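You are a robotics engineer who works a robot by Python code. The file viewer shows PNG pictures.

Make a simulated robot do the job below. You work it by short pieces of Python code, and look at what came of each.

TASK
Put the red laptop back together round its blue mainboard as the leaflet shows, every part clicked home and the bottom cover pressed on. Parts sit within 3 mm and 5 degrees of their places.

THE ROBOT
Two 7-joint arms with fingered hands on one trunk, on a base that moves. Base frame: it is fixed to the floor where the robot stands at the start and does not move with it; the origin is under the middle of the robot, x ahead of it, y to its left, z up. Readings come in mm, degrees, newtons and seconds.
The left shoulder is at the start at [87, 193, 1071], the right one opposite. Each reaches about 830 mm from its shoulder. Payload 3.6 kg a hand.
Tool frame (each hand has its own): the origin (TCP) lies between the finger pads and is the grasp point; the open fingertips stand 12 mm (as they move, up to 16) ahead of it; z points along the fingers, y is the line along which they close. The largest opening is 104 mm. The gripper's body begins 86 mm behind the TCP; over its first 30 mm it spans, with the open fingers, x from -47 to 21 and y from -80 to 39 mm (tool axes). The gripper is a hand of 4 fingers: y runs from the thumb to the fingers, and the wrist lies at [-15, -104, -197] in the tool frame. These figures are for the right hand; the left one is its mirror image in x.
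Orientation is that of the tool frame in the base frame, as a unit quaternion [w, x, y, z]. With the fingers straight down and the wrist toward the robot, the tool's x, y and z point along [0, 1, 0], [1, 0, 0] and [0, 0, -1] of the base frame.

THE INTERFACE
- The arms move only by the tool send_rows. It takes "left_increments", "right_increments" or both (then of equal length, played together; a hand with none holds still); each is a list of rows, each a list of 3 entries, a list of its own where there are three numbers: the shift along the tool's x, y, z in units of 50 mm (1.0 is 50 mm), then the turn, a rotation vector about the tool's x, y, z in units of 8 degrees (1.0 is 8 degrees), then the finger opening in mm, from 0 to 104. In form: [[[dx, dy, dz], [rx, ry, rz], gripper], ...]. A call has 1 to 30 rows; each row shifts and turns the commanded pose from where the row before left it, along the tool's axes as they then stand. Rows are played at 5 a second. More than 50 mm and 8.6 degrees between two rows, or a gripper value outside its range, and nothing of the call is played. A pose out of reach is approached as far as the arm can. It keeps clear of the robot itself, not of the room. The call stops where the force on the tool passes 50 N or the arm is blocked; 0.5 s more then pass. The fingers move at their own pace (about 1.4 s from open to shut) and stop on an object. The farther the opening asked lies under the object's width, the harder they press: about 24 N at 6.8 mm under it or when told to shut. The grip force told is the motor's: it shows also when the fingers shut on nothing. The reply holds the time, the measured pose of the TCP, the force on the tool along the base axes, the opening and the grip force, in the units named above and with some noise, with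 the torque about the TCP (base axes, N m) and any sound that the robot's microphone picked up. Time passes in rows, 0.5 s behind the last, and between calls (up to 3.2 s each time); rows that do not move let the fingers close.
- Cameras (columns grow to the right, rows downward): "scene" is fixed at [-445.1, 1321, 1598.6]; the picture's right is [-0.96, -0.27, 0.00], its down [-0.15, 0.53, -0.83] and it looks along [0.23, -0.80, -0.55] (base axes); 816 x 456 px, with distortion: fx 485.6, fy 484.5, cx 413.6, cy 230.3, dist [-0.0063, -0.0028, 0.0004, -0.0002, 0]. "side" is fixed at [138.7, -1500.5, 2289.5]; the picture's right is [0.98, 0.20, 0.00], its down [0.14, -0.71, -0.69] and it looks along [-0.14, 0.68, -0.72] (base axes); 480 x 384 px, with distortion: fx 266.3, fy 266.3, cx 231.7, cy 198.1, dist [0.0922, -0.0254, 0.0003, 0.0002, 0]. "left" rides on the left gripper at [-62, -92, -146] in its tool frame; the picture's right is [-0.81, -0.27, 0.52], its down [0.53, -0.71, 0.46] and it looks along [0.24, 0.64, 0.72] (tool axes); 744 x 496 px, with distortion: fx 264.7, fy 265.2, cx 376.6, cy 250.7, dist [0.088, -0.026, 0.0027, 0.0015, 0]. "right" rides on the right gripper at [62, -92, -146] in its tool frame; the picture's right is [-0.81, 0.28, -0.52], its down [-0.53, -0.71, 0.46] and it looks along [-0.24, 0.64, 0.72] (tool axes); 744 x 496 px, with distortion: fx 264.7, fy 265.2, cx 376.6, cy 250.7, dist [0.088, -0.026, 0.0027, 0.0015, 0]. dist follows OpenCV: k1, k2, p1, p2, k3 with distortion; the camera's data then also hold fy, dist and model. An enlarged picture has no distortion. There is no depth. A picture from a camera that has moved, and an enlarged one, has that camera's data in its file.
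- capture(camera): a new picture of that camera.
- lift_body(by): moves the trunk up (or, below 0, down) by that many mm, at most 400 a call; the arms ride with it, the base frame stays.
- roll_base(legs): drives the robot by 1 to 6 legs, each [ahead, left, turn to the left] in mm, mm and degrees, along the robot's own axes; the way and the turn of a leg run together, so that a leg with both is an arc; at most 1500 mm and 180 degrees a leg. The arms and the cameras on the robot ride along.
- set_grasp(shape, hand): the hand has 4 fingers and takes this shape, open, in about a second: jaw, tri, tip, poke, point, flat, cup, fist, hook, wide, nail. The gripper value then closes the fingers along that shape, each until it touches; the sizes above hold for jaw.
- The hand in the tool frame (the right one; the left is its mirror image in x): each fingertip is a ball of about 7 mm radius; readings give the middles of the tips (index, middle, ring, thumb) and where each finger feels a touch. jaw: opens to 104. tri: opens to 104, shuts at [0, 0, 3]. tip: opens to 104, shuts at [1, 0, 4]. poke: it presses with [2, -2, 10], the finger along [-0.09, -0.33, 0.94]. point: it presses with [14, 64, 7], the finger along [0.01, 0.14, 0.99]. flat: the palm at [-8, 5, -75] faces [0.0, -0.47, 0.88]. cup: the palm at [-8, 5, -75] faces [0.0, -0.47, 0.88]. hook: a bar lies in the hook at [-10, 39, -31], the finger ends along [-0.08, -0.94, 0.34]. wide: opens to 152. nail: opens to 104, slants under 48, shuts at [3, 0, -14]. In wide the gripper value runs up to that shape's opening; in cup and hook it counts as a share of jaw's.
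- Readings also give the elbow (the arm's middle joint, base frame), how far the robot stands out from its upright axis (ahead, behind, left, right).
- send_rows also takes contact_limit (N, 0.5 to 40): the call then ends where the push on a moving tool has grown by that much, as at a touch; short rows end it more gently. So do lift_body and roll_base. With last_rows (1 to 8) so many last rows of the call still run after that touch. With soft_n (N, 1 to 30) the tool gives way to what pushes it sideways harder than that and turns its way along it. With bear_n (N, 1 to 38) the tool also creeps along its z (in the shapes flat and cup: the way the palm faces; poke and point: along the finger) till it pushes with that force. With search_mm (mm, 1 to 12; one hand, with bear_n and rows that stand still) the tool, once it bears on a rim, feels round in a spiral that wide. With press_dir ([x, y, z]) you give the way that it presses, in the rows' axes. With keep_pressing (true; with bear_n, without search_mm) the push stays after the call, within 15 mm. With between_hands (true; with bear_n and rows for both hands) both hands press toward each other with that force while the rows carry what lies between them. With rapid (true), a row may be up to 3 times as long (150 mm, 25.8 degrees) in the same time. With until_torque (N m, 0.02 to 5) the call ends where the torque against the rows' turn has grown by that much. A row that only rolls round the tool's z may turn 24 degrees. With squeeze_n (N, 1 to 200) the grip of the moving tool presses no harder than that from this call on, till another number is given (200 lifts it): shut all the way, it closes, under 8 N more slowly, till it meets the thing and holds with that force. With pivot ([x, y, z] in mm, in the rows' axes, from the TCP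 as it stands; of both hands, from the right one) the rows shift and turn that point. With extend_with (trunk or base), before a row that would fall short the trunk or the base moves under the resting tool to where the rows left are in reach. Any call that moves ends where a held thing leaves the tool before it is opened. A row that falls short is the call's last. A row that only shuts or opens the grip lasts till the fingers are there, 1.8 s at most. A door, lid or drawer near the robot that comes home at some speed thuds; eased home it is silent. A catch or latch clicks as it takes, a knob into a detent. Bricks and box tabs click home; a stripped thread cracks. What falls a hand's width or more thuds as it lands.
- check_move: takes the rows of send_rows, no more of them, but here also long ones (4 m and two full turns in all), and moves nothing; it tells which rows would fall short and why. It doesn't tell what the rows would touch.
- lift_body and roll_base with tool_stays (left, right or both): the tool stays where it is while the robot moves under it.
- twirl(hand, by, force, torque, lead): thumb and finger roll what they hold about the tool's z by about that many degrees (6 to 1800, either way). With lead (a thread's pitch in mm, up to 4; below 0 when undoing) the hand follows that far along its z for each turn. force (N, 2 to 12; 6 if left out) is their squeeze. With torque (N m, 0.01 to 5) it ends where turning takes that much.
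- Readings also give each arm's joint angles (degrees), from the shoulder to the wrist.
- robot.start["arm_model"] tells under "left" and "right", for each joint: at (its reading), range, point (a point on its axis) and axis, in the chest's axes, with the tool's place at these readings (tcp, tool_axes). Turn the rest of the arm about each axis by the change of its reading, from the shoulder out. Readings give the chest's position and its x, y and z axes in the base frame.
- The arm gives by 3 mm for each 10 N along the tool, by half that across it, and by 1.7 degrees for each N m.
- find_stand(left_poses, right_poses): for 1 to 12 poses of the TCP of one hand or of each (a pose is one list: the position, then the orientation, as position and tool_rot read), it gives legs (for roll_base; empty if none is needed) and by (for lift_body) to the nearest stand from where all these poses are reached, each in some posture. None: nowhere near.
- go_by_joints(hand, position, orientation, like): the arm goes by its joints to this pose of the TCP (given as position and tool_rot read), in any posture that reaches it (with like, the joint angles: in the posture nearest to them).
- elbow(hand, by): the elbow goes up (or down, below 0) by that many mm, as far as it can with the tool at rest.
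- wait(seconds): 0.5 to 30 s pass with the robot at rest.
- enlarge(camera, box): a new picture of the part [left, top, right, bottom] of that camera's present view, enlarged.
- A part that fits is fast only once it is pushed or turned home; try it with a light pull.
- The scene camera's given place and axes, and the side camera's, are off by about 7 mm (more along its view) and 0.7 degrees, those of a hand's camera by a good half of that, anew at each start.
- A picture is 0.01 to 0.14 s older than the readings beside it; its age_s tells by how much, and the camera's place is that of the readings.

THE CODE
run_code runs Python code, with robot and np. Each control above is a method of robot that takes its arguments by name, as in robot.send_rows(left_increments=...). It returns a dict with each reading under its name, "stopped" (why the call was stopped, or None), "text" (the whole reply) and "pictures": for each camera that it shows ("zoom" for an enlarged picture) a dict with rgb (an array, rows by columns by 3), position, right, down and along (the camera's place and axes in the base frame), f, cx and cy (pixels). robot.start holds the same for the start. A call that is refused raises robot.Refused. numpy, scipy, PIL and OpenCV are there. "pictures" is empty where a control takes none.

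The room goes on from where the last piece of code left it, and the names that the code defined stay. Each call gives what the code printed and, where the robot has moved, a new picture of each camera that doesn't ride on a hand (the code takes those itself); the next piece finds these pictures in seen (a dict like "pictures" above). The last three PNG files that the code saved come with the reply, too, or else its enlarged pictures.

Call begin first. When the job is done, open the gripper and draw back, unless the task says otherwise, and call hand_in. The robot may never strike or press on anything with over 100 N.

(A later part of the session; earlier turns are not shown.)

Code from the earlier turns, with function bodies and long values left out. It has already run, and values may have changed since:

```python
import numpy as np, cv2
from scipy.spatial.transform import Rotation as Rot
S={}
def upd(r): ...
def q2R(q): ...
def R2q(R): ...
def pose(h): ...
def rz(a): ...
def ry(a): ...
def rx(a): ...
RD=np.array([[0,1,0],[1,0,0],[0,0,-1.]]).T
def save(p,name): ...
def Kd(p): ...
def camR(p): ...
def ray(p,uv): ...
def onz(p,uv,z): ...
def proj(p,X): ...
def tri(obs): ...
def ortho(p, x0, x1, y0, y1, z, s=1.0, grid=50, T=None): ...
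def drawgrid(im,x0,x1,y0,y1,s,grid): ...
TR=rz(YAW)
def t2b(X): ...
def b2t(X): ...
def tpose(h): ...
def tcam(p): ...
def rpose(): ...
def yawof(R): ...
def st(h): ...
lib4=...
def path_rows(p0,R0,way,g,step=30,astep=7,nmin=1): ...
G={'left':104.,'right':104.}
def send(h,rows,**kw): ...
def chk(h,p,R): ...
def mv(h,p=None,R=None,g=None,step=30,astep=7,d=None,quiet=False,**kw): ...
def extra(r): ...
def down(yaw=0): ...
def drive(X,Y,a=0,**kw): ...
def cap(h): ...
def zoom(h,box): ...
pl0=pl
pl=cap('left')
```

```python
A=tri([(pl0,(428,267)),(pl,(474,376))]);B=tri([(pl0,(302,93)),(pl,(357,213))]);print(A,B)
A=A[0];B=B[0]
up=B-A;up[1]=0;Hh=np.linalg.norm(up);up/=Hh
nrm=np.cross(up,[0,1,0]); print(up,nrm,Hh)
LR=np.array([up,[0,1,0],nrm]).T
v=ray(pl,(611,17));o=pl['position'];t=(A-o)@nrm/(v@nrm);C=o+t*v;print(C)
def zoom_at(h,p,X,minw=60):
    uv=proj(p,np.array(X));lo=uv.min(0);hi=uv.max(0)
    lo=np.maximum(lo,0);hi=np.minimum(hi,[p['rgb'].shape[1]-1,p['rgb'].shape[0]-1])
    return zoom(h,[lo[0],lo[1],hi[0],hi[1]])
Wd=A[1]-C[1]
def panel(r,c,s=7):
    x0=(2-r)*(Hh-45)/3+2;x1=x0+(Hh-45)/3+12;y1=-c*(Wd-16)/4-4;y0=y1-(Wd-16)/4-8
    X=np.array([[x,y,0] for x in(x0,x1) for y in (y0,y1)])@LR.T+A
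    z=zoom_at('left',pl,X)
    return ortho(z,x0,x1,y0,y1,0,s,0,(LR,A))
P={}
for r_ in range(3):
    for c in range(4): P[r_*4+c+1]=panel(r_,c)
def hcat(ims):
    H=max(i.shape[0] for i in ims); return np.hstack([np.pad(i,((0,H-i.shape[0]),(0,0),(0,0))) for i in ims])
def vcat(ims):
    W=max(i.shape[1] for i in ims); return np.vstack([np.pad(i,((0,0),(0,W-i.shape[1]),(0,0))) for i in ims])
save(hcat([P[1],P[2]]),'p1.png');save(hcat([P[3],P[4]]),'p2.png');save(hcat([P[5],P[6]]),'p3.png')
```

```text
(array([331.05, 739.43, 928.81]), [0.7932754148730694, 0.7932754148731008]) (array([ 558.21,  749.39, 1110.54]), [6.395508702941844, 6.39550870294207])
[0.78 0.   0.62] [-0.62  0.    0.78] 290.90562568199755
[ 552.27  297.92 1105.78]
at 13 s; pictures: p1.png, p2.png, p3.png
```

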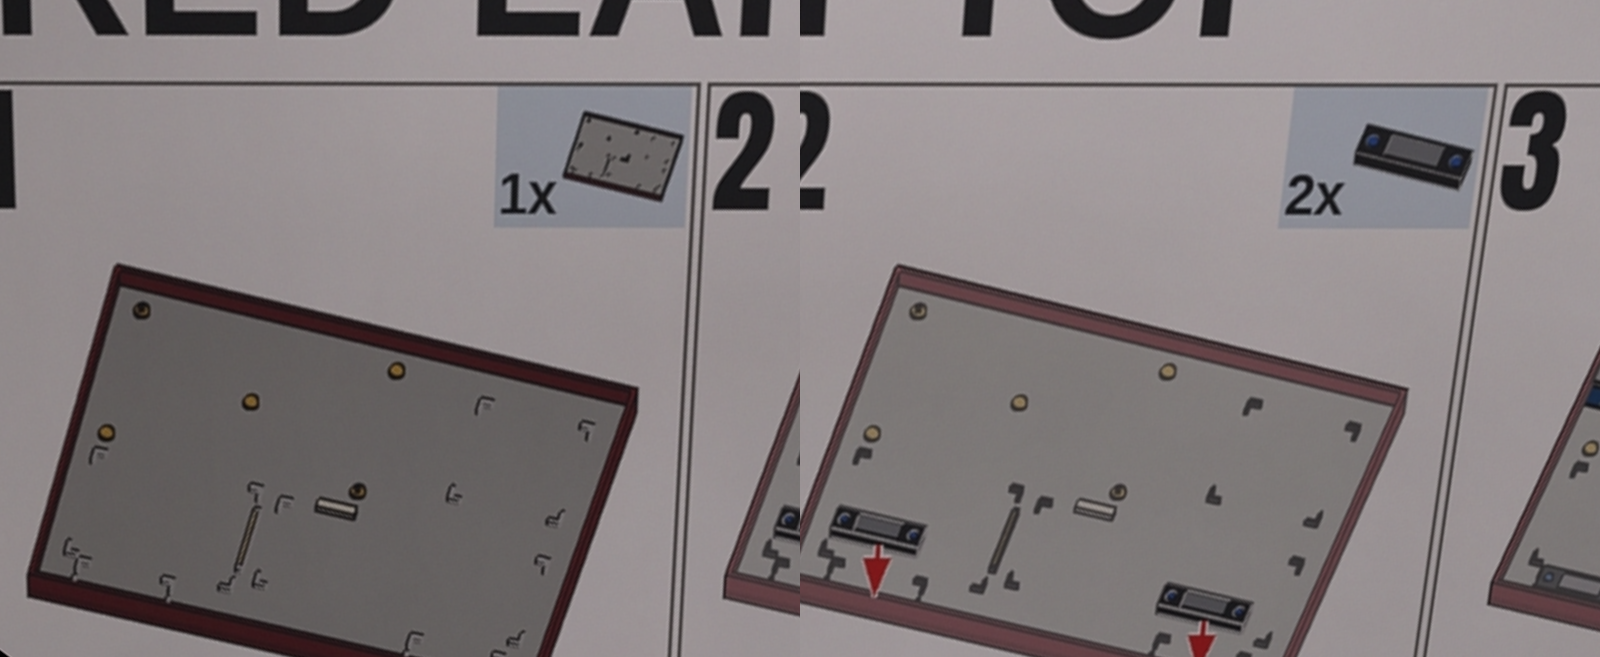

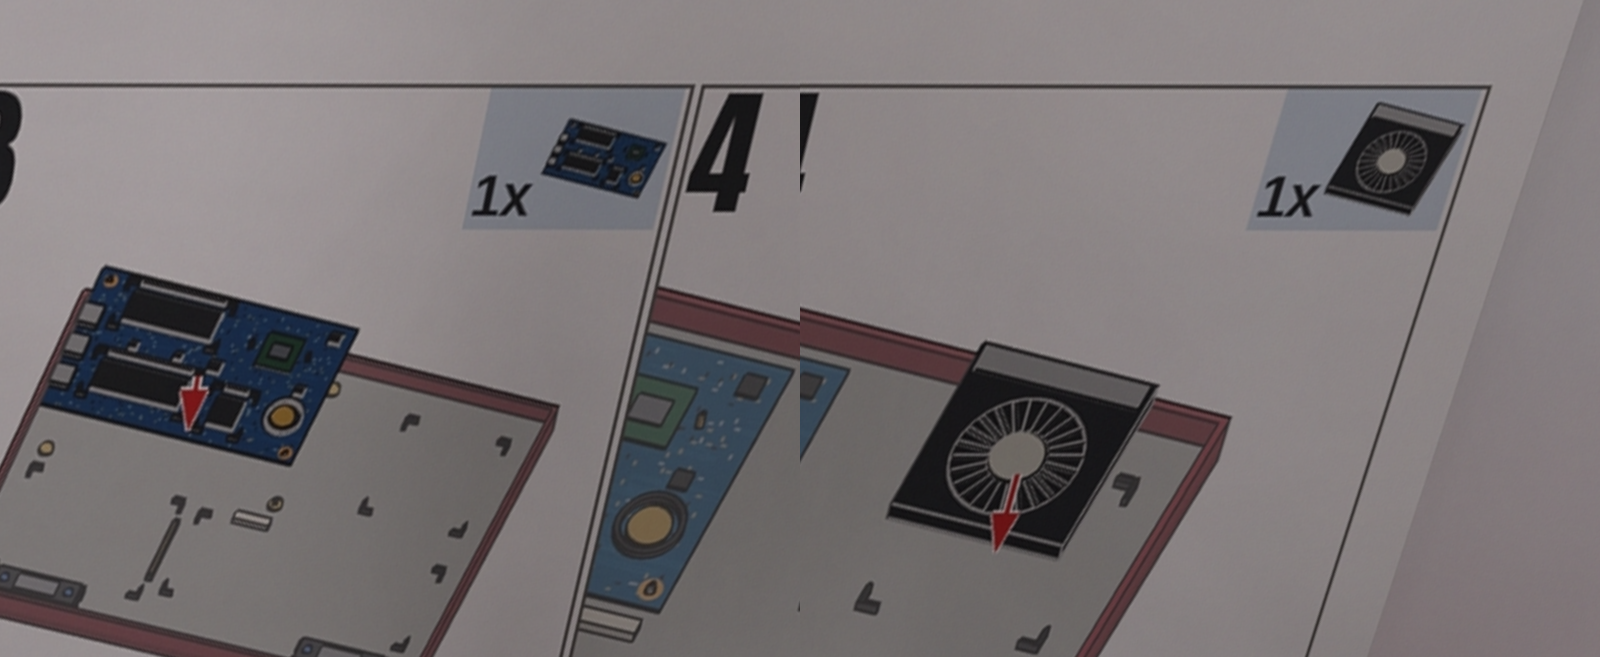

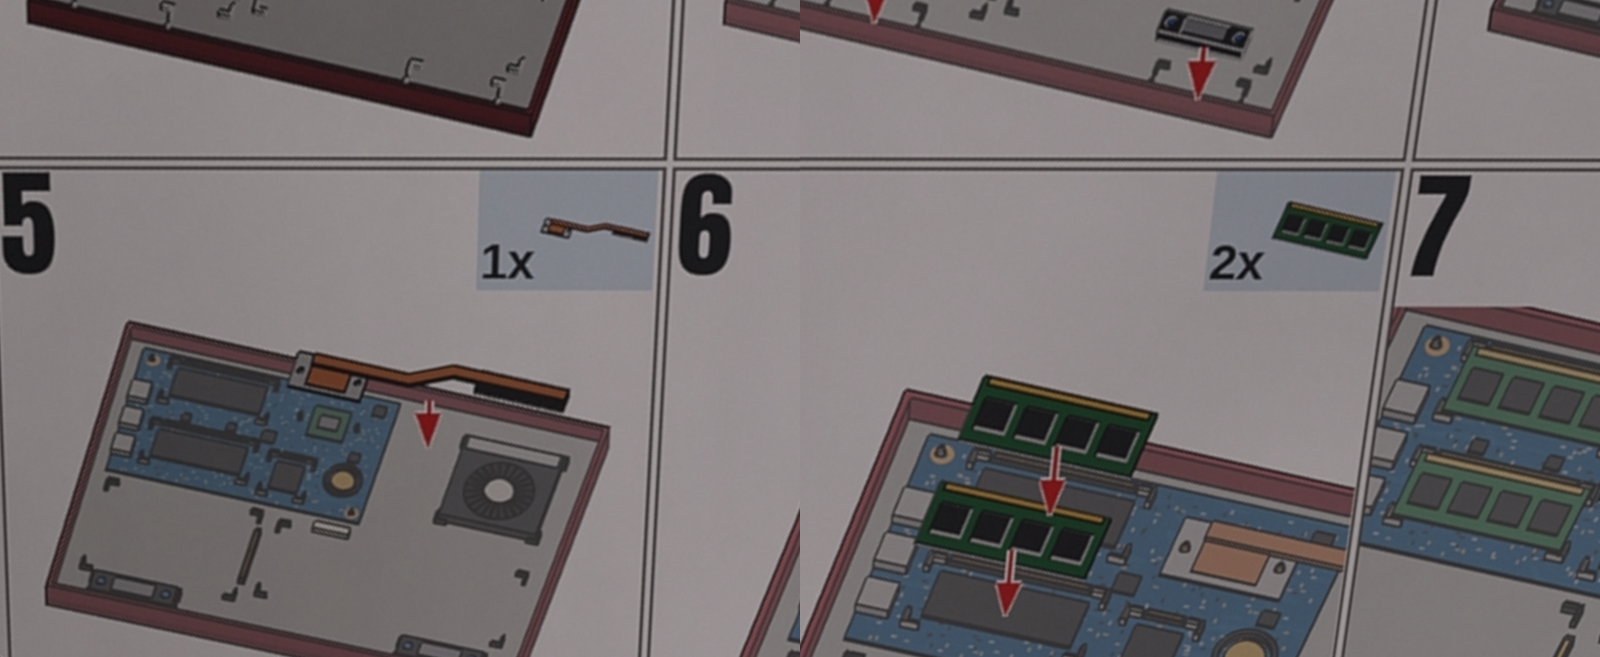

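```python
save(hcat([P[7],P[8]]),'p4.png');save(hcat([P[9],P[10]]),'p5.png');save(hcat([P[11],P[12]]),'p6.png')
```

```text
at 13 s; pictures: p4.png, p5.png, p6.png
```

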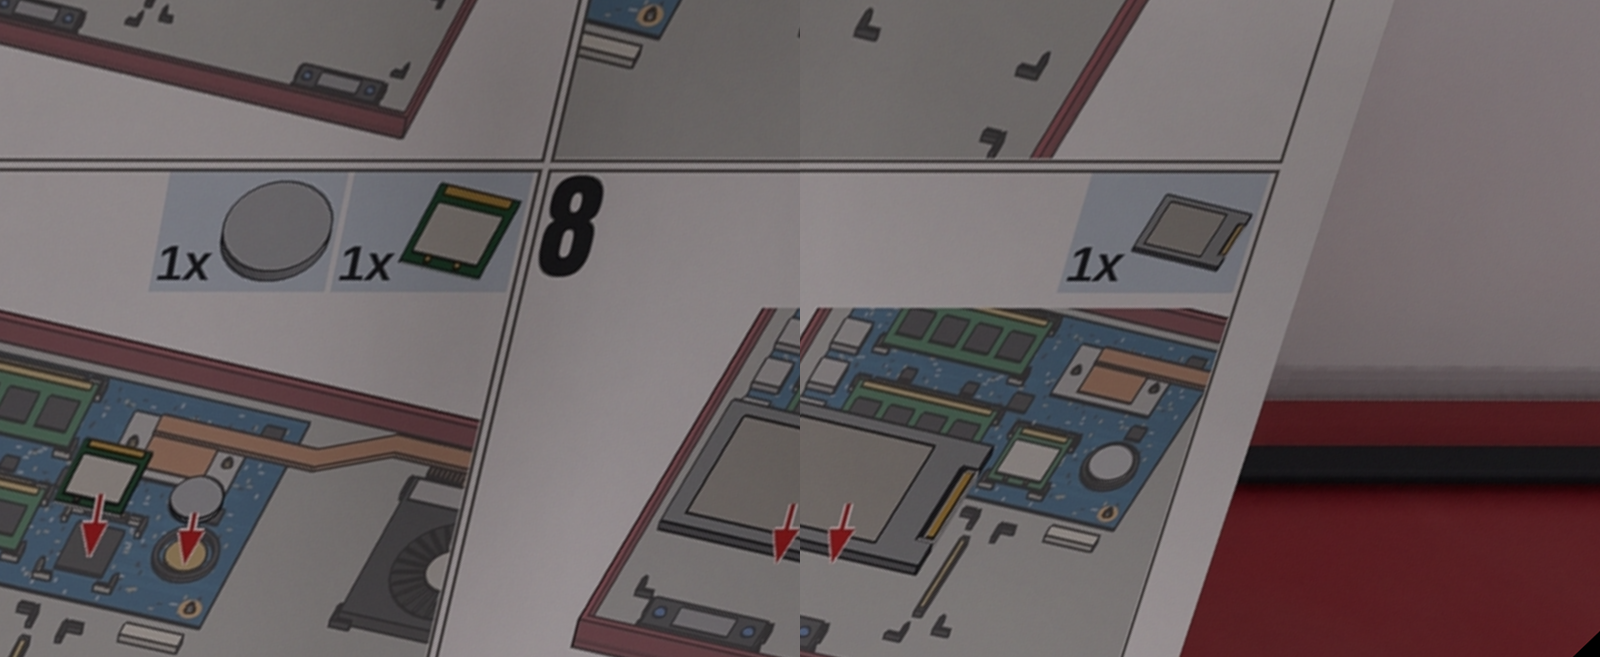

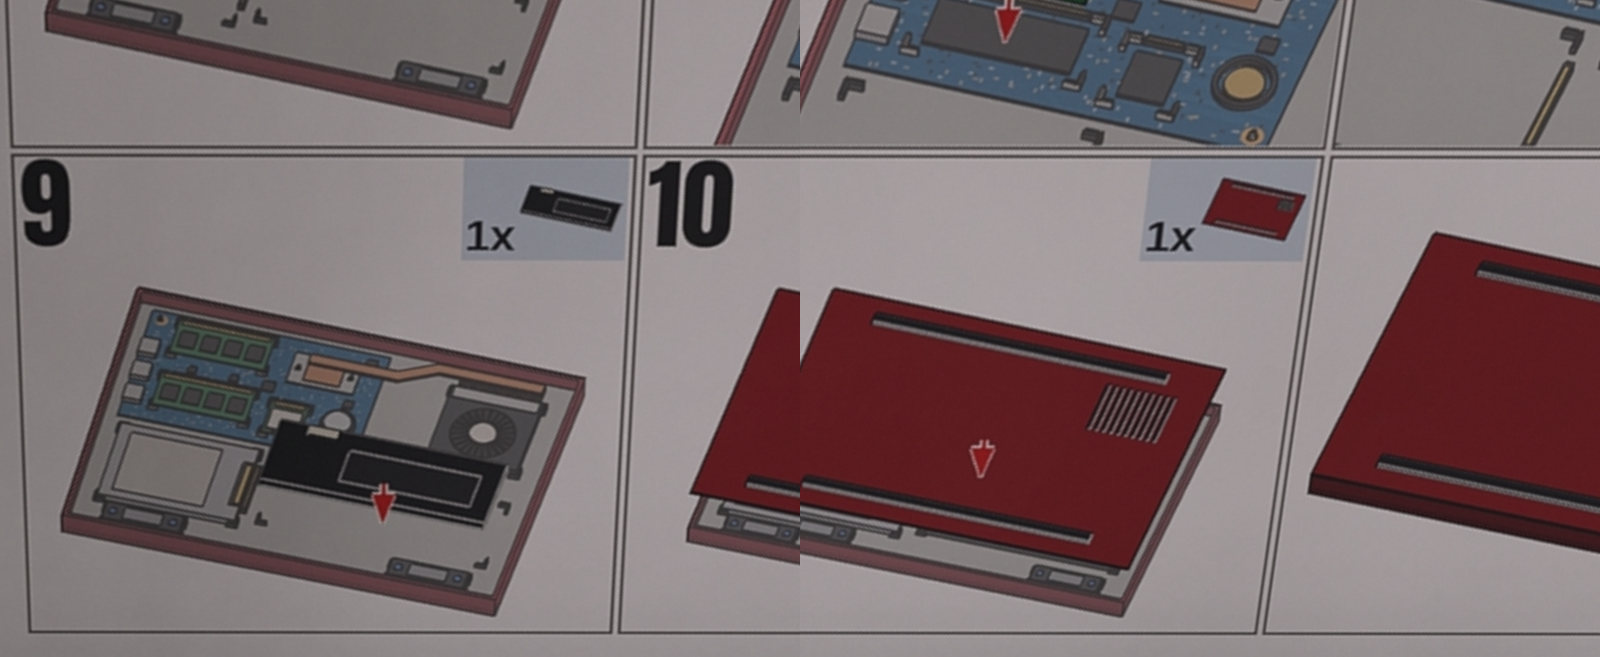

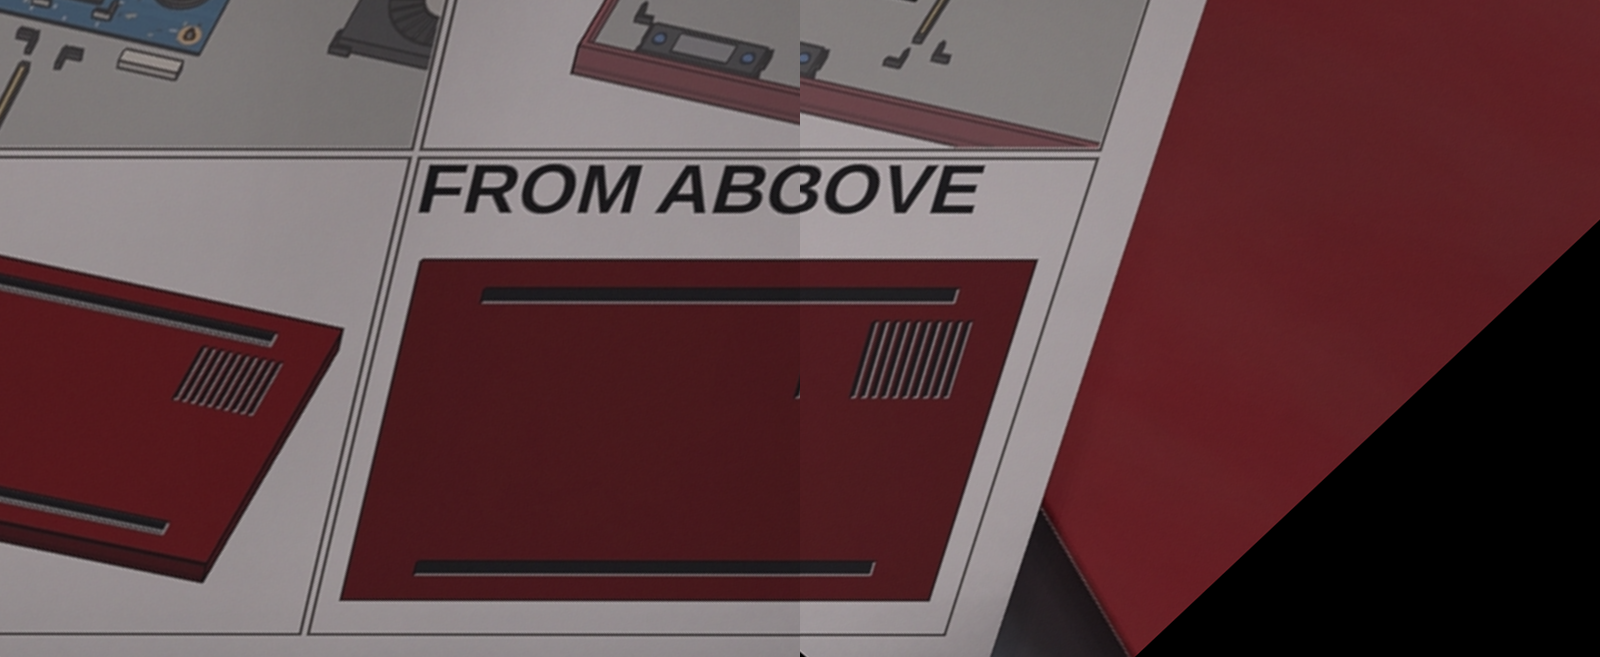

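```python
mv('left',[250,720,1020],down(0))
mv('right',[240,180,1020],down(0))
pl=cap('left');pr=cap('right');save(pl,'l.png');save(pr,'r.png')
```

```text
left p [ 251.75  720.33 1020.5 ] yaw 0.1 z [ 0.   -0.01 -1.  ] open 103.3 gf 0.0 F [-0.7  0.1  0.6] M [0.   0.03 0.02] J [80.4, 34.1, -64.8, 93.9, 40.4, -78.5, 53.6] stop None
   err 1.8 mm 0.3 deg left joints allow a turn about the tool's z of: [110.0, -110.0]
right p [ 238.6   179.05 1019.6 ] yaw -0.1 z [-0.  0. -1.] open 103.8 gf 0.1 F [-0.44 -0.58 -0.5 ] M [ 0.01 -0.    0.02] J [75.1, 63.5, -56.0, 78.2, -111.3, 57.0, -167.8] stop None
   err 1.7 mm 0.1 deg right joints allow a turn about the tool's z of: [120.0, 0.0]
at 18 s; pictures: scene, side, l.png, r.png
```

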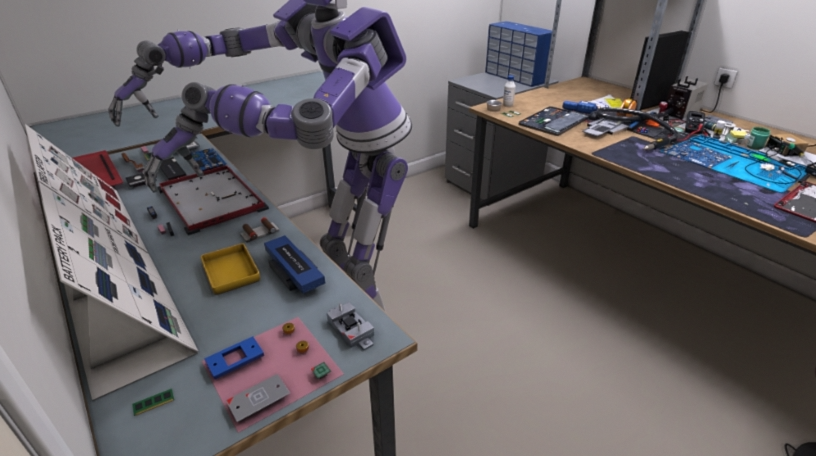

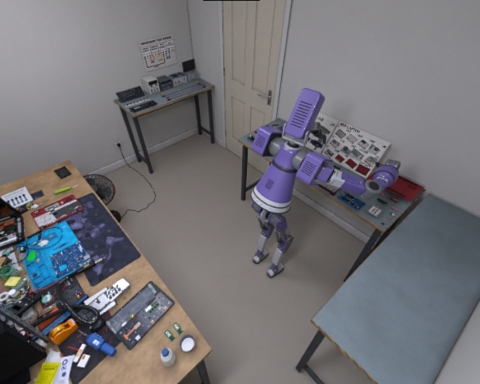

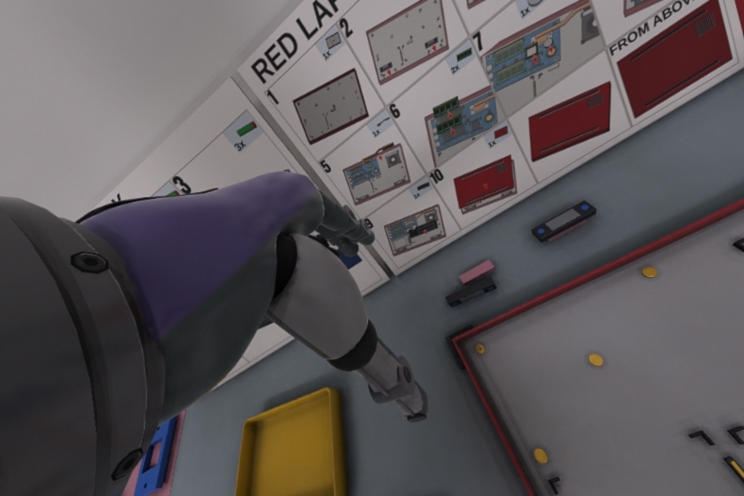

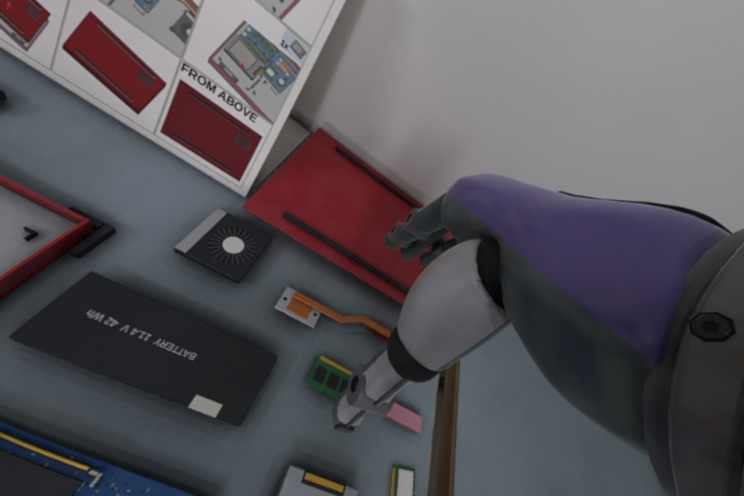

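```python
z1=zoom('left',[420,245,530,320]);z2=zoom('left',[510,185,620,260])
save(hcat([z1['rgb'],z2['rgb']]),'a.png')
z1=zoom('right',[160,190,290,290]);z2=zoom('right',[265,270,435,440])
save(hcat([z1['rgb'],z2['rgb']]),'b.png')
z1=zoom('scene',[130,190,190,250]);z2=zoom('scene',[120,380,190,425])
save(hcat([z1['rgb'],z2['rgb']]),'c.png')
```

```text
at 18 s; pictures: a.png, b.png, c.png
```

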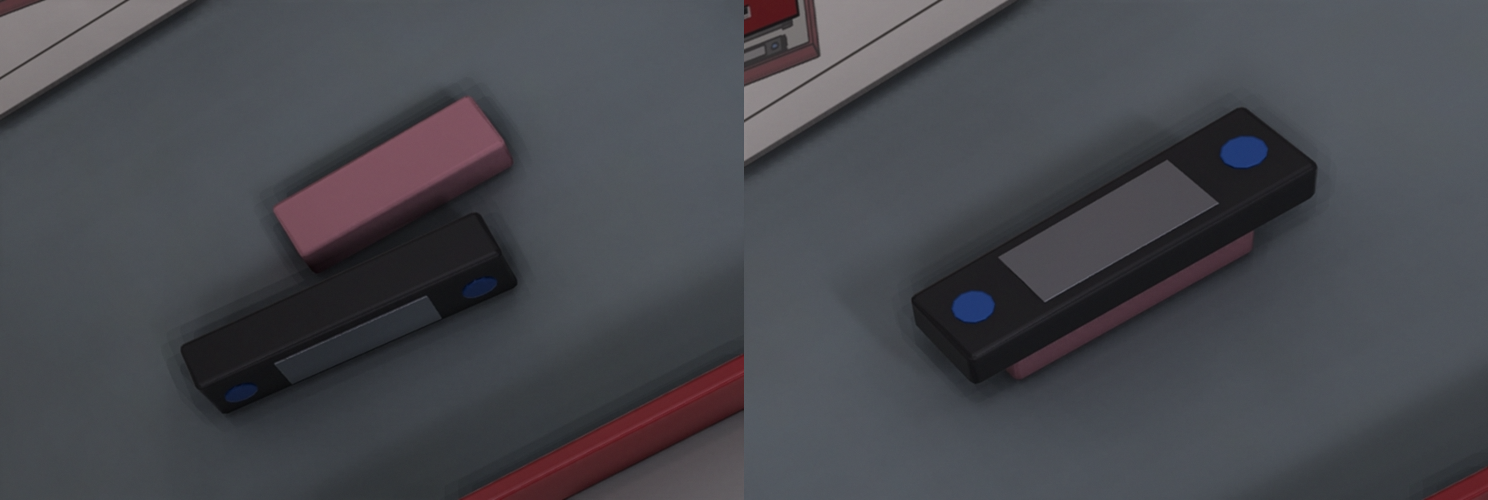

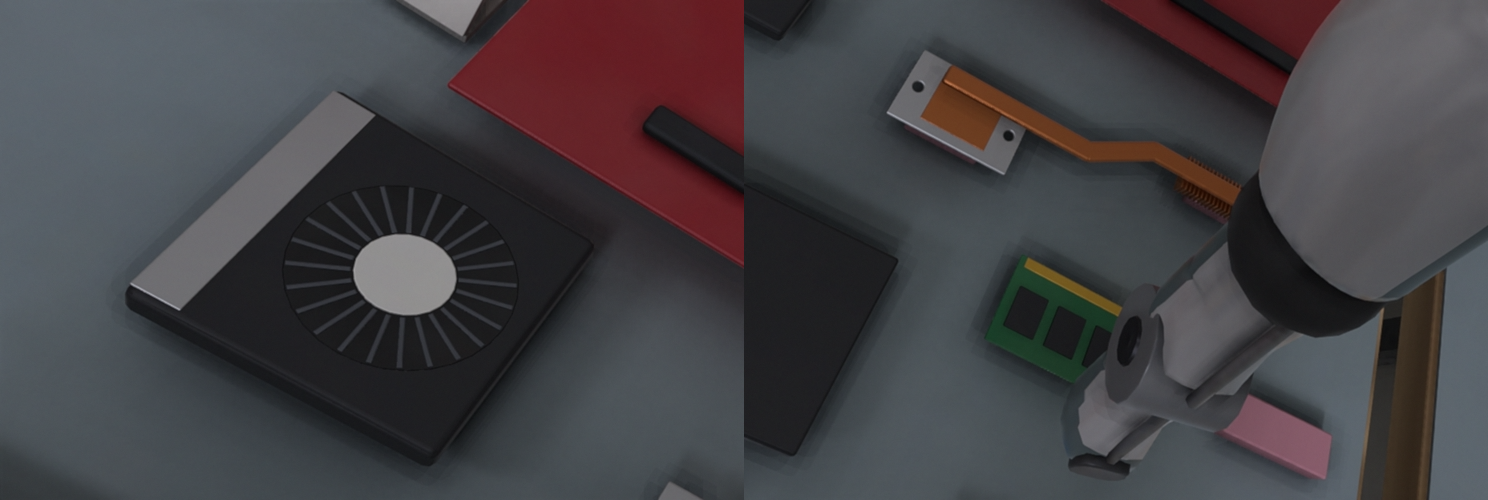

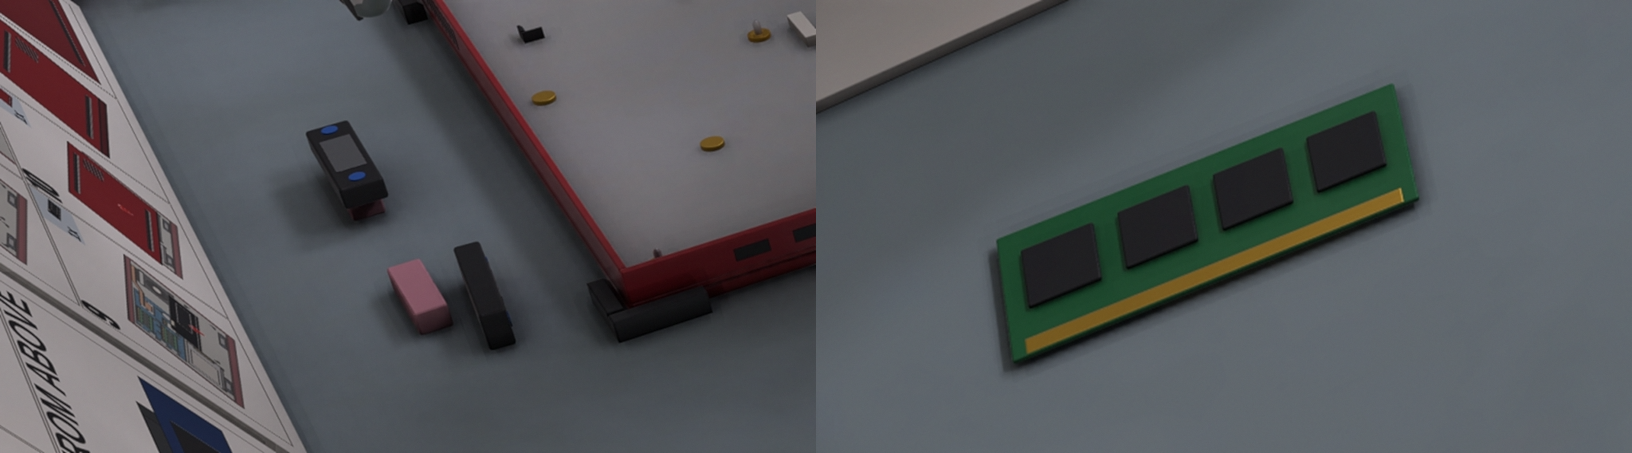

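```python
lib5=r'''
from scipy.optimize import least_squares
AM=robot.start['arm_model']
def fk_c(h,q,pts=False):
    m=AM[h];R=np.eye(3);t=np.zeros(3);P=[]
    for i in range(7):
        a=np.array(m['axis'][i]);a=a/np.linalg.norm(a);pt=np.array(m['point'][i])
        P.append(R@pt+t)
        Ri=Rot.from_rotvec(a*np.radians(q[i]-m['at'][i])).as_matrix()
        t=t+R@(pt-Ri@pt);R=R@Ri
    out=(R@np.array(m['tcp'])+t,R@np.array(m['tool_axes']).T)
    return out+(np.array(P),) if pts else out
def chest():
    return b2t(S['chest position']),TR.T@np.array(S['chest axes']).T
def fk(h,q,ch=None):
    c,C=ch or chest();p,R,P=fk_c(h,q,True);return C@p+c,C@R,P@C.T+c
def ik(h,p,R,q0=None,ch=None,w=0.02):
    if q0 is None:q0=S[h+'_joint angles']
    rg=np.array(AM[h]['range']);q0=np.clip(np.array(q0,float),rg[:,0]+1,rg[:,1]-1)
    def f(q):
        p1,R1,_=fk(h,q,ch)
        return np.r_[p1-p,np.degrees(Rot.from_matrix(R1.T@R).as_rotvec())*3,w*(q-q0)]
    s=least_squares(f,q0,bounds=(rg[:,0],rg[:,1]))
    return s.x,float(np.linalg.norm(s.fun[:6])),float(np.min(np.minimum(s.x-rg[:,0],rg[:,1]-s.x)))
def gbj(h,p,R,like=None):
    kw={} if like is None else {'like':[float(x) for x in like]}
    r=upd(robot.go_by_joints(hand=h,position=[float(x) for x in t2b(p)],orientation=R2q(TR@R),**kw)); st(h); print(extra(r)); return r
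'''
open('lib5.py','w').write(lib5); exec(lib5)
for h in('left','right'):
    print(fk(h,S[h+'_joint angles'])[:2],tpose(h)[0])
mv('left',[120,860,1120],down(0))
mv('right',[120,300,1150],down(0))
q=ik('right',[120,300,1150],down(0),[80,45,-60,100,50,-80,40]);print(q)
```

```text
(array([ 250.07,  720.46, 1019.2 ]), array([[ 0.,  1.,  0.],
       [ 1.,  0., -0.],
       [-0.,  0., -1.]])) [ 251.35  720.52 1020.2 ]
(array([ 238.17,  179.38, 1018.65]), array([[ 0.,  1., -0.],
       [ 1., -0.,  0.],
       [ 0., -0., -1.]])) [ 238.6   179.05 1019.6 ]
left p [ 118.97  858.43 1121.2 ] yaw -0.1 z [-0.  0. -1.] open 103.3 gf 0.0 F [-0.14  0.52 -0.2 ] M [-0.01  0.03  0.  ] J [79.4, 69.4, -51.5, 125.8, 61.6, -83.4, 51.1] stop None
   err 2.2 mm 0.1 deg left joints allow a turn about the tool's z of: [210.0, -140.0]
right p [ 119.77  300.12 1150.  ] yaw -0.2 z [ 0.  0. -1.] open 103.8 gf 0.1 F [ 0.49  1.   -0.4 ] M [-0.03  0.02  0.01] J [82.5, 74.8, -49.8, 121.0, -111.1, 81.2, -137.4] stop None
   err 0.3 mm 0.2 deg right joints allow a turn about the tool's z of: [320.0, -20.0]
(array([ 82.46,  74.76, -49.88, 120.74,  68.95, -81.01,  42.19]), 0.006809965890847902, 23.261979966327473)
at 22 s; pictures: scene, side
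```

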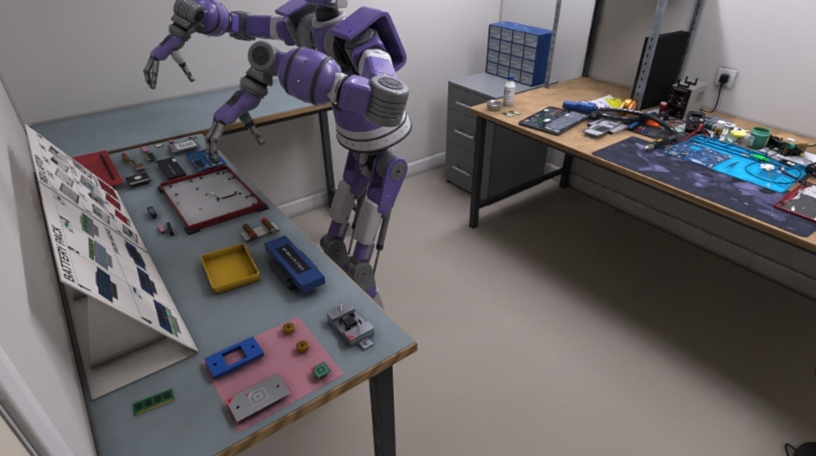

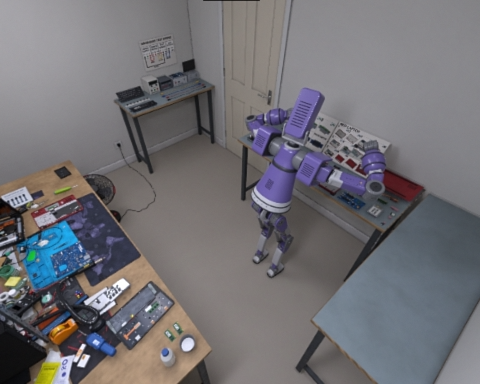

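```python
mv('right',[80,300,1200],down(0))
q=ik('right',[80,300,1200],down(0),[80,60,-55,120,65,-85,40]);print(q)
try:
    gbj('right',[80,300,1200],down(0),like=q[0])
except robot.Refused as e: print('refused',e)
```

```text
right p [  80.83  299.78 1199.9 ] yaw 0.4 z [ 0.  0. -1.] open 103.8 gf 0.2 F [-0.32 -0.24 -0.4 ] M [0.02 0.01 0.01] J [87.5, 78.5, -44.8, 125.5, -102.7, 87.9, -137.3] stop None
   err 0.9 mm 0.4 deg right joints allow a turn about the tool's z of: [290.0, -20.0]
(array([ 87.43,  78.29, -44.57, 125.61,  77.13, -88.32,  43.16]), 0.003441824177375681, 18.38664679604757)
right p [  78.51  300.53 1199.4 ] yaw -0.1 z [-0.    0.01 -1.  ] open 103.8 gf 0.1 F [ 0.84 -0.11  0.2 ] M [-0.    0.02  0.02] J [82.5, 77.4, -39.0, 125.8, 76.5, -89.6, 43.1] stop None
at 27 s; pictures: scene, side
```

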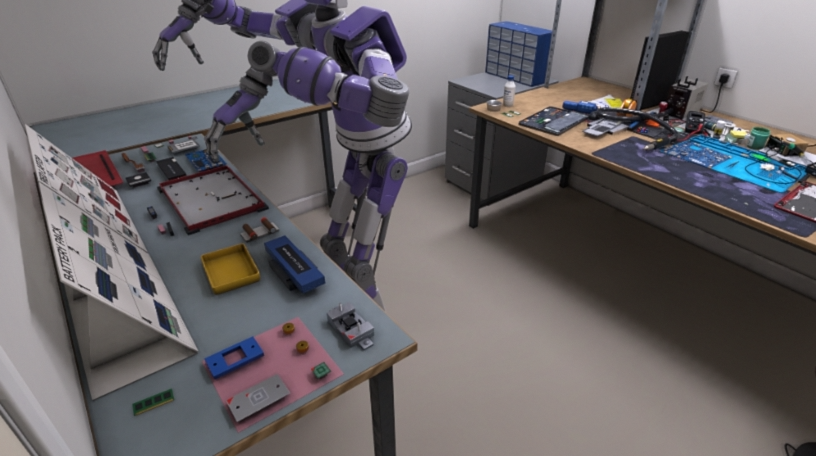

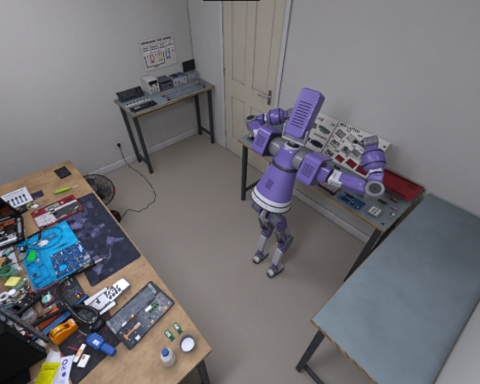

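```python
lib6=r'''
CAMT={'left':np.array([-62,-92,-146.]),'right':np.array([62,-92,-146.])}
def _o(M):
    U,_,Vt=np.linalg.svd(M);return U@Vt
CAMR={'left':_o(np.array([[-0.8113,-0.2736,0.5168],[0.5311,-0.7144,0.4555],[0.2445,0.644,0.7249]]).T),
      'right':_o(np.array([[-0.8113,0.2736,-0.5168],[-0.5311,-0.7144,0.4555],[-0.2445,0.644,0.7249]]).T)}
def lookpos(h,X,R,uv,d):
    v=np.array([(uv[0]-376.6)/264.7,(uv[1]-250.7)/265.2,1]);v/=np.linalg.norm(v)
    return np.array(X,float)-d*(R@CAMR[h]@v)-R@CAMT[h]
def settle(t=0.5): return upd(robot.wait(seconds=t))
def zoom_at(h,p,X):
    uv=proj(p,np.array(X,float));lo=uv.min(0);hi=uv.max(0)
    lo=np.maximum(lo,0);hi=np.minimum(hi,[p['rgb'].shape[1]-1,p['rgb'].shape[0]-1])
    return zoom(h,[lo[0],lo[1],hi[0],hi[1]])
def box(x0,x1,y0,y1,z): return [[x,y,z] for x in(x0,x1) for y in(y0,y1)]
def hcat(ims):
    ims=[i['rgb'] if isinstance(i,dict) else i for i in ims]
    H=max(i.shape[0] for i in ims); return np.hstack([np.pad(i,((0,H-i.shape[0]),(0,0),(0,0))) for i in ims])
def vcat(ims):
    ims=[i['rgb'] if isinstance(i,dict) else i for i in ims]
    W=max(i.shape[1] for i in ims); return np.vstack([np.pad(i,((0,0),(0,W-i.shape[1]),(0,0))) for i in ims])
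def gam(im,g=0.65):
    im=im['rgb'] if isinstance(im,dict) else im
    return (255*(im/255.)**g).astype(np.uint8)
'''
open('lib6.py','w').write(lib6); exec(lib6)
MB=np.array([75,295,872.])
plan=[]
for yaw,tx,ty,uv,d in [(0,0,0,(200,340),270),(30,0,0,(200,340),270),(60,0,0,(220,330),280),(90,0,0,(200,350),270),(-30,0,0,(200,340),270),(0,0,15,(230,250),300),(0,0,-15,(200,400),260),(20,-15,0,(160,300),330),(20,15,0,(260,330),250)]:
    R=rz(yaw)@rx(tx)@ry(ty)@RD
    p=lookpos('right',MB,R,uv,d); q=ik('right',p,R)
    print(yaw,tx,ty,p,q)
    plan.append((p,R))
```

```text
0 0 0 [119.23 207.51 990.51] (array([ 58.76,  84.49, -57.12, 109.58,  61.28, -46.02,  34.36]), 0.013543688879446222, 34.422739152650436)
30 0 0 [157.05 241.34 990.51] (array([ 56.57,  71.81, -45.37,  94.26,  86.24, -52.57, -16.74]), 0.023645044831308863, 49.74101124279609)
60 0 0 [158.84 280.47 998.31] (array([ 58.54,  59.62, -36.49,  83.94,  95.  , -73.21, -50.36]), 0.02656472797218417, 41.79354392272255)
90 0 0 [157.98 345.41 991.95] (array([ 66.37,  46.61, -40.03,  75.26,  95.52, -90.08, -72.53]), 0.031606141108127525, 24.920090958097802)
-30 0 0 [ 69.56 197.12 990.51] (array([ 58.9 ,  89.11, -61.45, 123.56,  41.75, -63.78,  78.97]), 0.02044689249421552, 20.440000350085228)
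0 0 15 [ 69.36 178.9  996.74] (array([ 62.02,  86.42, -56.23, 105.68,  77.14, -60.83,  21.23]), 0.011425971151426838, 38.32082098678063)
0 0 -15 [ 123.22  233.45 1002.67] (array([ 56.79,  89.47, -63.44, 119.95,  29.64, -33.92,  64.39]), 0.03661967156524513, 24.04830943255857)
20 -15 0 [ 125.8   212.06 1068.92] (array([ 66.74,  85.23, -52.  , 114.46,  66.79, -56.17,   9.03]), 0.012940572252988124, 29.53556919127557)
20 15 0 [122.67 233.09 949.62] (array([ 43.19,  74.52, -40.08,  90.17, 101.33, -46.08, -17.22]), 0.03186002201881527, 53.82990368577208)
at 27 s; pictures: none, as the robot has not moved
```

```python
CV={'right':[],'left':[]}
def calview(h):
    settle(0.5)
    f=cap(h)
    zs=[zoom_at(h,f,box(20,130,210,300,872)),zoom_at(h,f,box(20,130,290,380,872))]
    CV[h].append((f,zs,tpose(h)))
    return f,zs
for i in [0,1,2,3,7,8,5,4,6]:
    p,R=plan[i]
    mv('right',p,R,quiet=True)
    calview('right')
save(vcat([hcat([cv2.resize(v[0]['rgb'],(496,330)) for v in CV['right'][k:k+3]]) for k in (0,3,6)]),'a.png')
save(hcat(CV['right'][0][1]),'b.png')
st('right')
```

```text
right p [120.42 204.76 992.  ] yaw 0.2 z [ 0.   -0.01 -1.  ] open 103.8 gf 0.1 F [ 0.33  0.88 -0.6 ] M [-0.   -0.01 -0.04] J [55.6, 84.1, -53.2, 109.2, 61.3, -46.9, 33.3] stop None
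   err 3.3 mm 0.5 deg right joints allow a turn about the tool's z of: [150.0, -180.0]
right p [ 121.9   235.03 1005.1 ] yaw -0.0 z [ 0.26 -0.   -0.97] open 103.8 gf 0.0 F [-0.72  0.46  0.3 ] M [ 0.02  0.03 -0.02] J [55.0, 89.9, -61.1, 120.7, 30.1, -34.5, 64.3] stop None
at 46 s; pictures: scene, side, a.png, b.png
```

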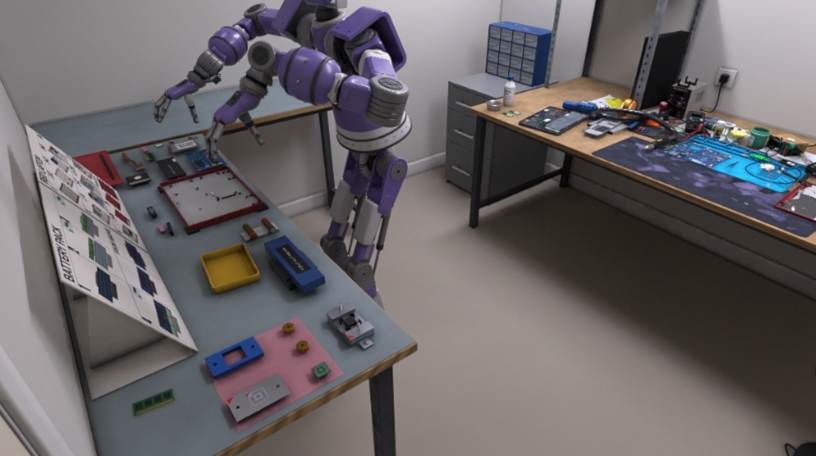

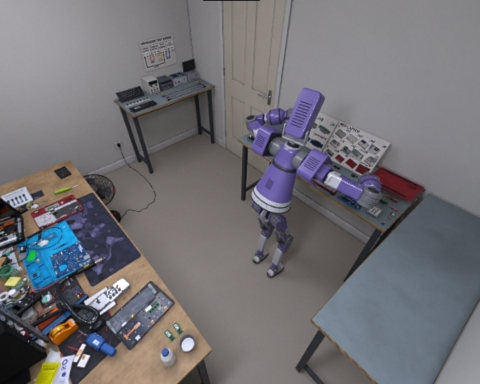

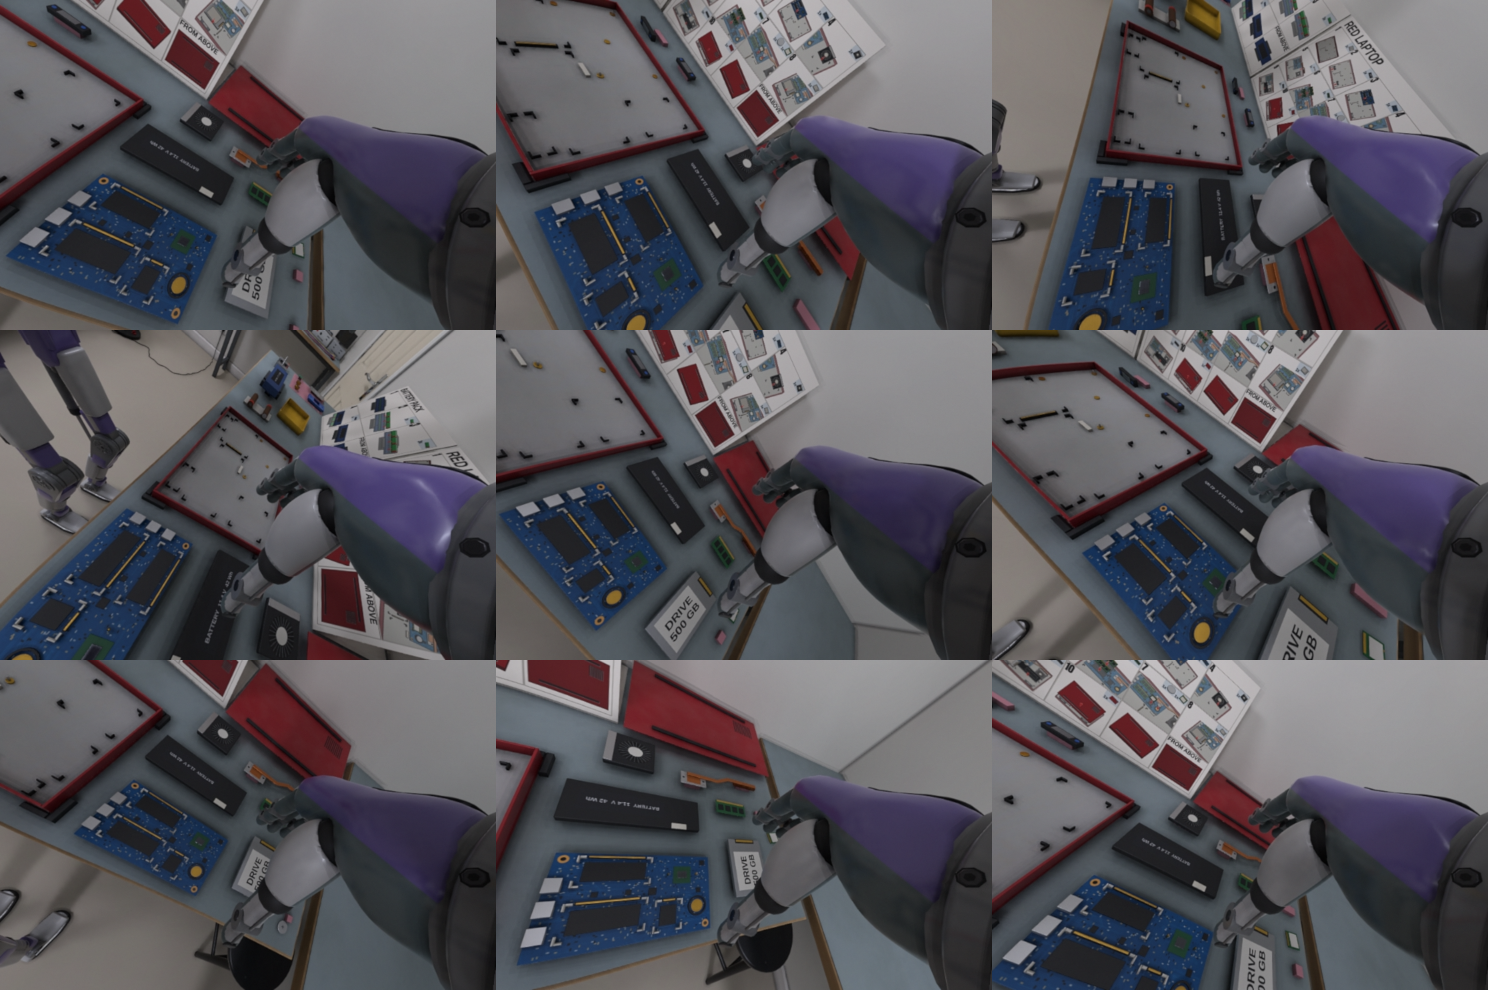

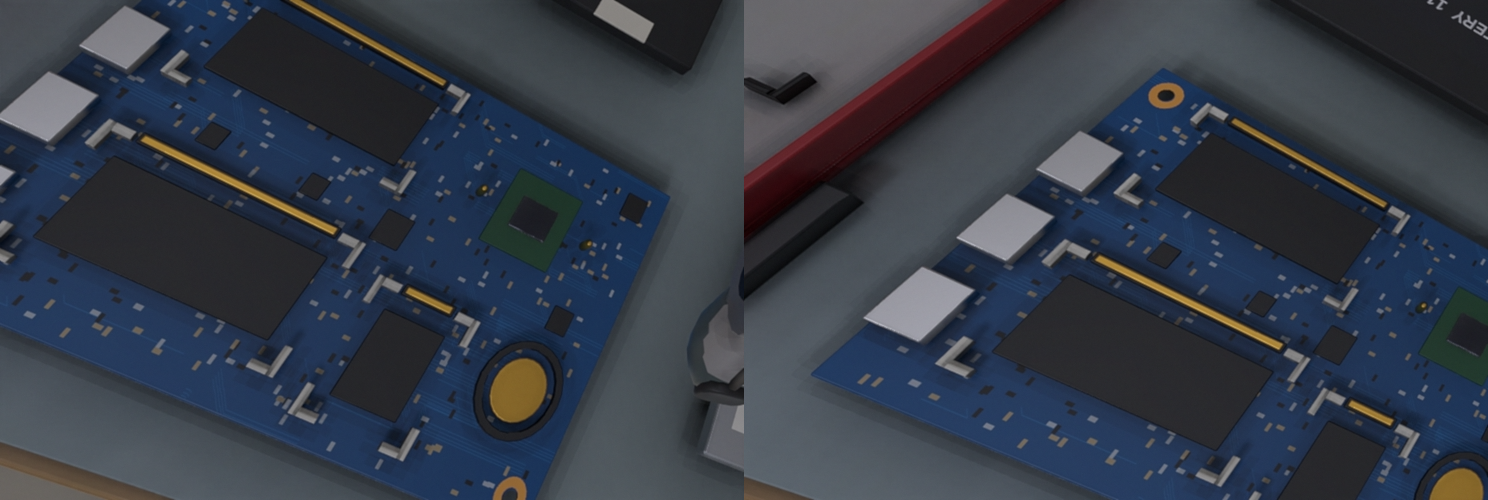

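```python
lib7=r'''
CAL={'left':np.zeros(6),'right':np.zeros(6)}
def corr(p,c):
    q=dict(p);R=camR(p);R2=R@Rot.from_rotvec(np.radians(c[3:])).as_matrix()
    q['position']=np.array(p['position'])+R@c[:3];q['right'],q['down'],q['along']=R2.T
    return q
def feats(z,x0,x1,y0,y1,zz,s=5):
    im=ortho(z,x0,x1,y0,y1,zz,s,0);g=cv2.cvtColor(im,cv2.COLOR_RGB2GRAY)
    m=cv2.erode((g>0).astype(np.uint8),np.ones((21,21),np.uint8))
    g=cv2.createCLAHE(3.0,(6,6)).apply(g)
    k,d=cv2.SIFT_create(3000,contrastThreshold=0.02).detectAndCompute(g,m)
    P=np.array([[x1-a.pt[1]/s,y1-a.pt[0]/s,zz] for a in k])
    return P,d,proj(z,P)
def match(a,b,maxd=25,th=0.35):
    ms=cv2.BFMatcher().knnMatch(a[1],b[1],k=2)
    g=np.array([(m.queryIdx,m.trainIdx) for m,n in ms if m.distance<0.75*n.distance and np.linalg.norm(a[0][m.queryIdx]-b[0][m.trainIdx])<maxd])
    if len(g)<12: return np.zeros((0,2),int)
    H,inl=cv2.findHomography(a[0][g[:,0],:2],b[0][g[:,1],:2],cv2.RANSAC,th)
    return g[inl.ravel()>0]
'''
open('lib7.py','w').write(lib7); exec(lib7)
def build(views):
    Z=[(vi,z,feats(z,15,135,200,390,872)) for vi,v in enumerate(views) for z in v[1]]
    M=[]
    for i in range(len(Z)):
        for j in range(i+1,len(Z)):
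            if Z[i][0]==Z[j][0]: continue
            g=match(Z[i][2],Z[j][2])
            if len(g)>=20:
                g=g[np.random.permutation(len(g))[:40]]
                M.append((i,j,Z[i][2][2][g[:,0]],Z[j][2][2][g[:,1]]))
    return Z,M
Z,M=build(CV['right']);print(len(M))
def res(x):
    C=[corr(z[1],x[:6]) for z in Z]
    return np.concatenate([(onz(C[i],a,x[6])-onz(C[j],b,x[6]))[:,:2].ravel() for i,j,a,b in M])
x0=np.r_[np.zeros(6),872]
s=least_squares(res,x0,loss='soft_l1',f_scale=0.3,diff_step=None)
print(np.std(res(x0)),np.std(s.fun),s.x)
cov=np.linalg.inv(s.jac.T@s.jac);print(np.sqrt(np.diag(cov))*0.3*np.sqrt(len(s.fun)/40))
for v in CV['right']: print([ (z['position']-v[0]['position']).round(2) for z in v[1]], v[2][0]+v[2][1]@CAMT['right']-v[0]['position'])
```

```text
144
3.921316406751604 0.6669346181194605 [ -1.71   5.94   8.34   1.06  -0.08   0.66 859.99]
[1.33 1.06 0.88 0.25 0.26 0.23 1.78]
[array([0., 0., 0.]), array([0., 0., 0.])] [-0.55 -0.36  0.13]
[array([0., 0., 0.]), array([0., 0., 0.])] [ 0.2   0.1  -0.72]
[array([0., 0., 0.]), array([0., 0., 0.])] [-0.03  2.53 -1.7 ]
[array([0., 0., 0.]), array([0., 0., 0.])] [ 0.81  0.08 -2.13]
[array([0., 0., 0.]), array([0., 0., 0.])] [ 0.82  0.29 -1.58]
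[array([0., 0., 0.]), array([0., 0., 0.])] [-0.45 -0.69 -1.05]
[array([0., 0., 0.]), array([0., 0., 0.])] [ 0.79  0.03 -0.41]
[array([0., 0., 0.]), array([0., 0., 0.])] [-0.1  -0.46 -3.49]
[array([0., 0., 0.]), array([0., 0., 0.])] [-0.29  0.75 -1.11]
at 46 s; pictures: none, as the robot has not moved
```

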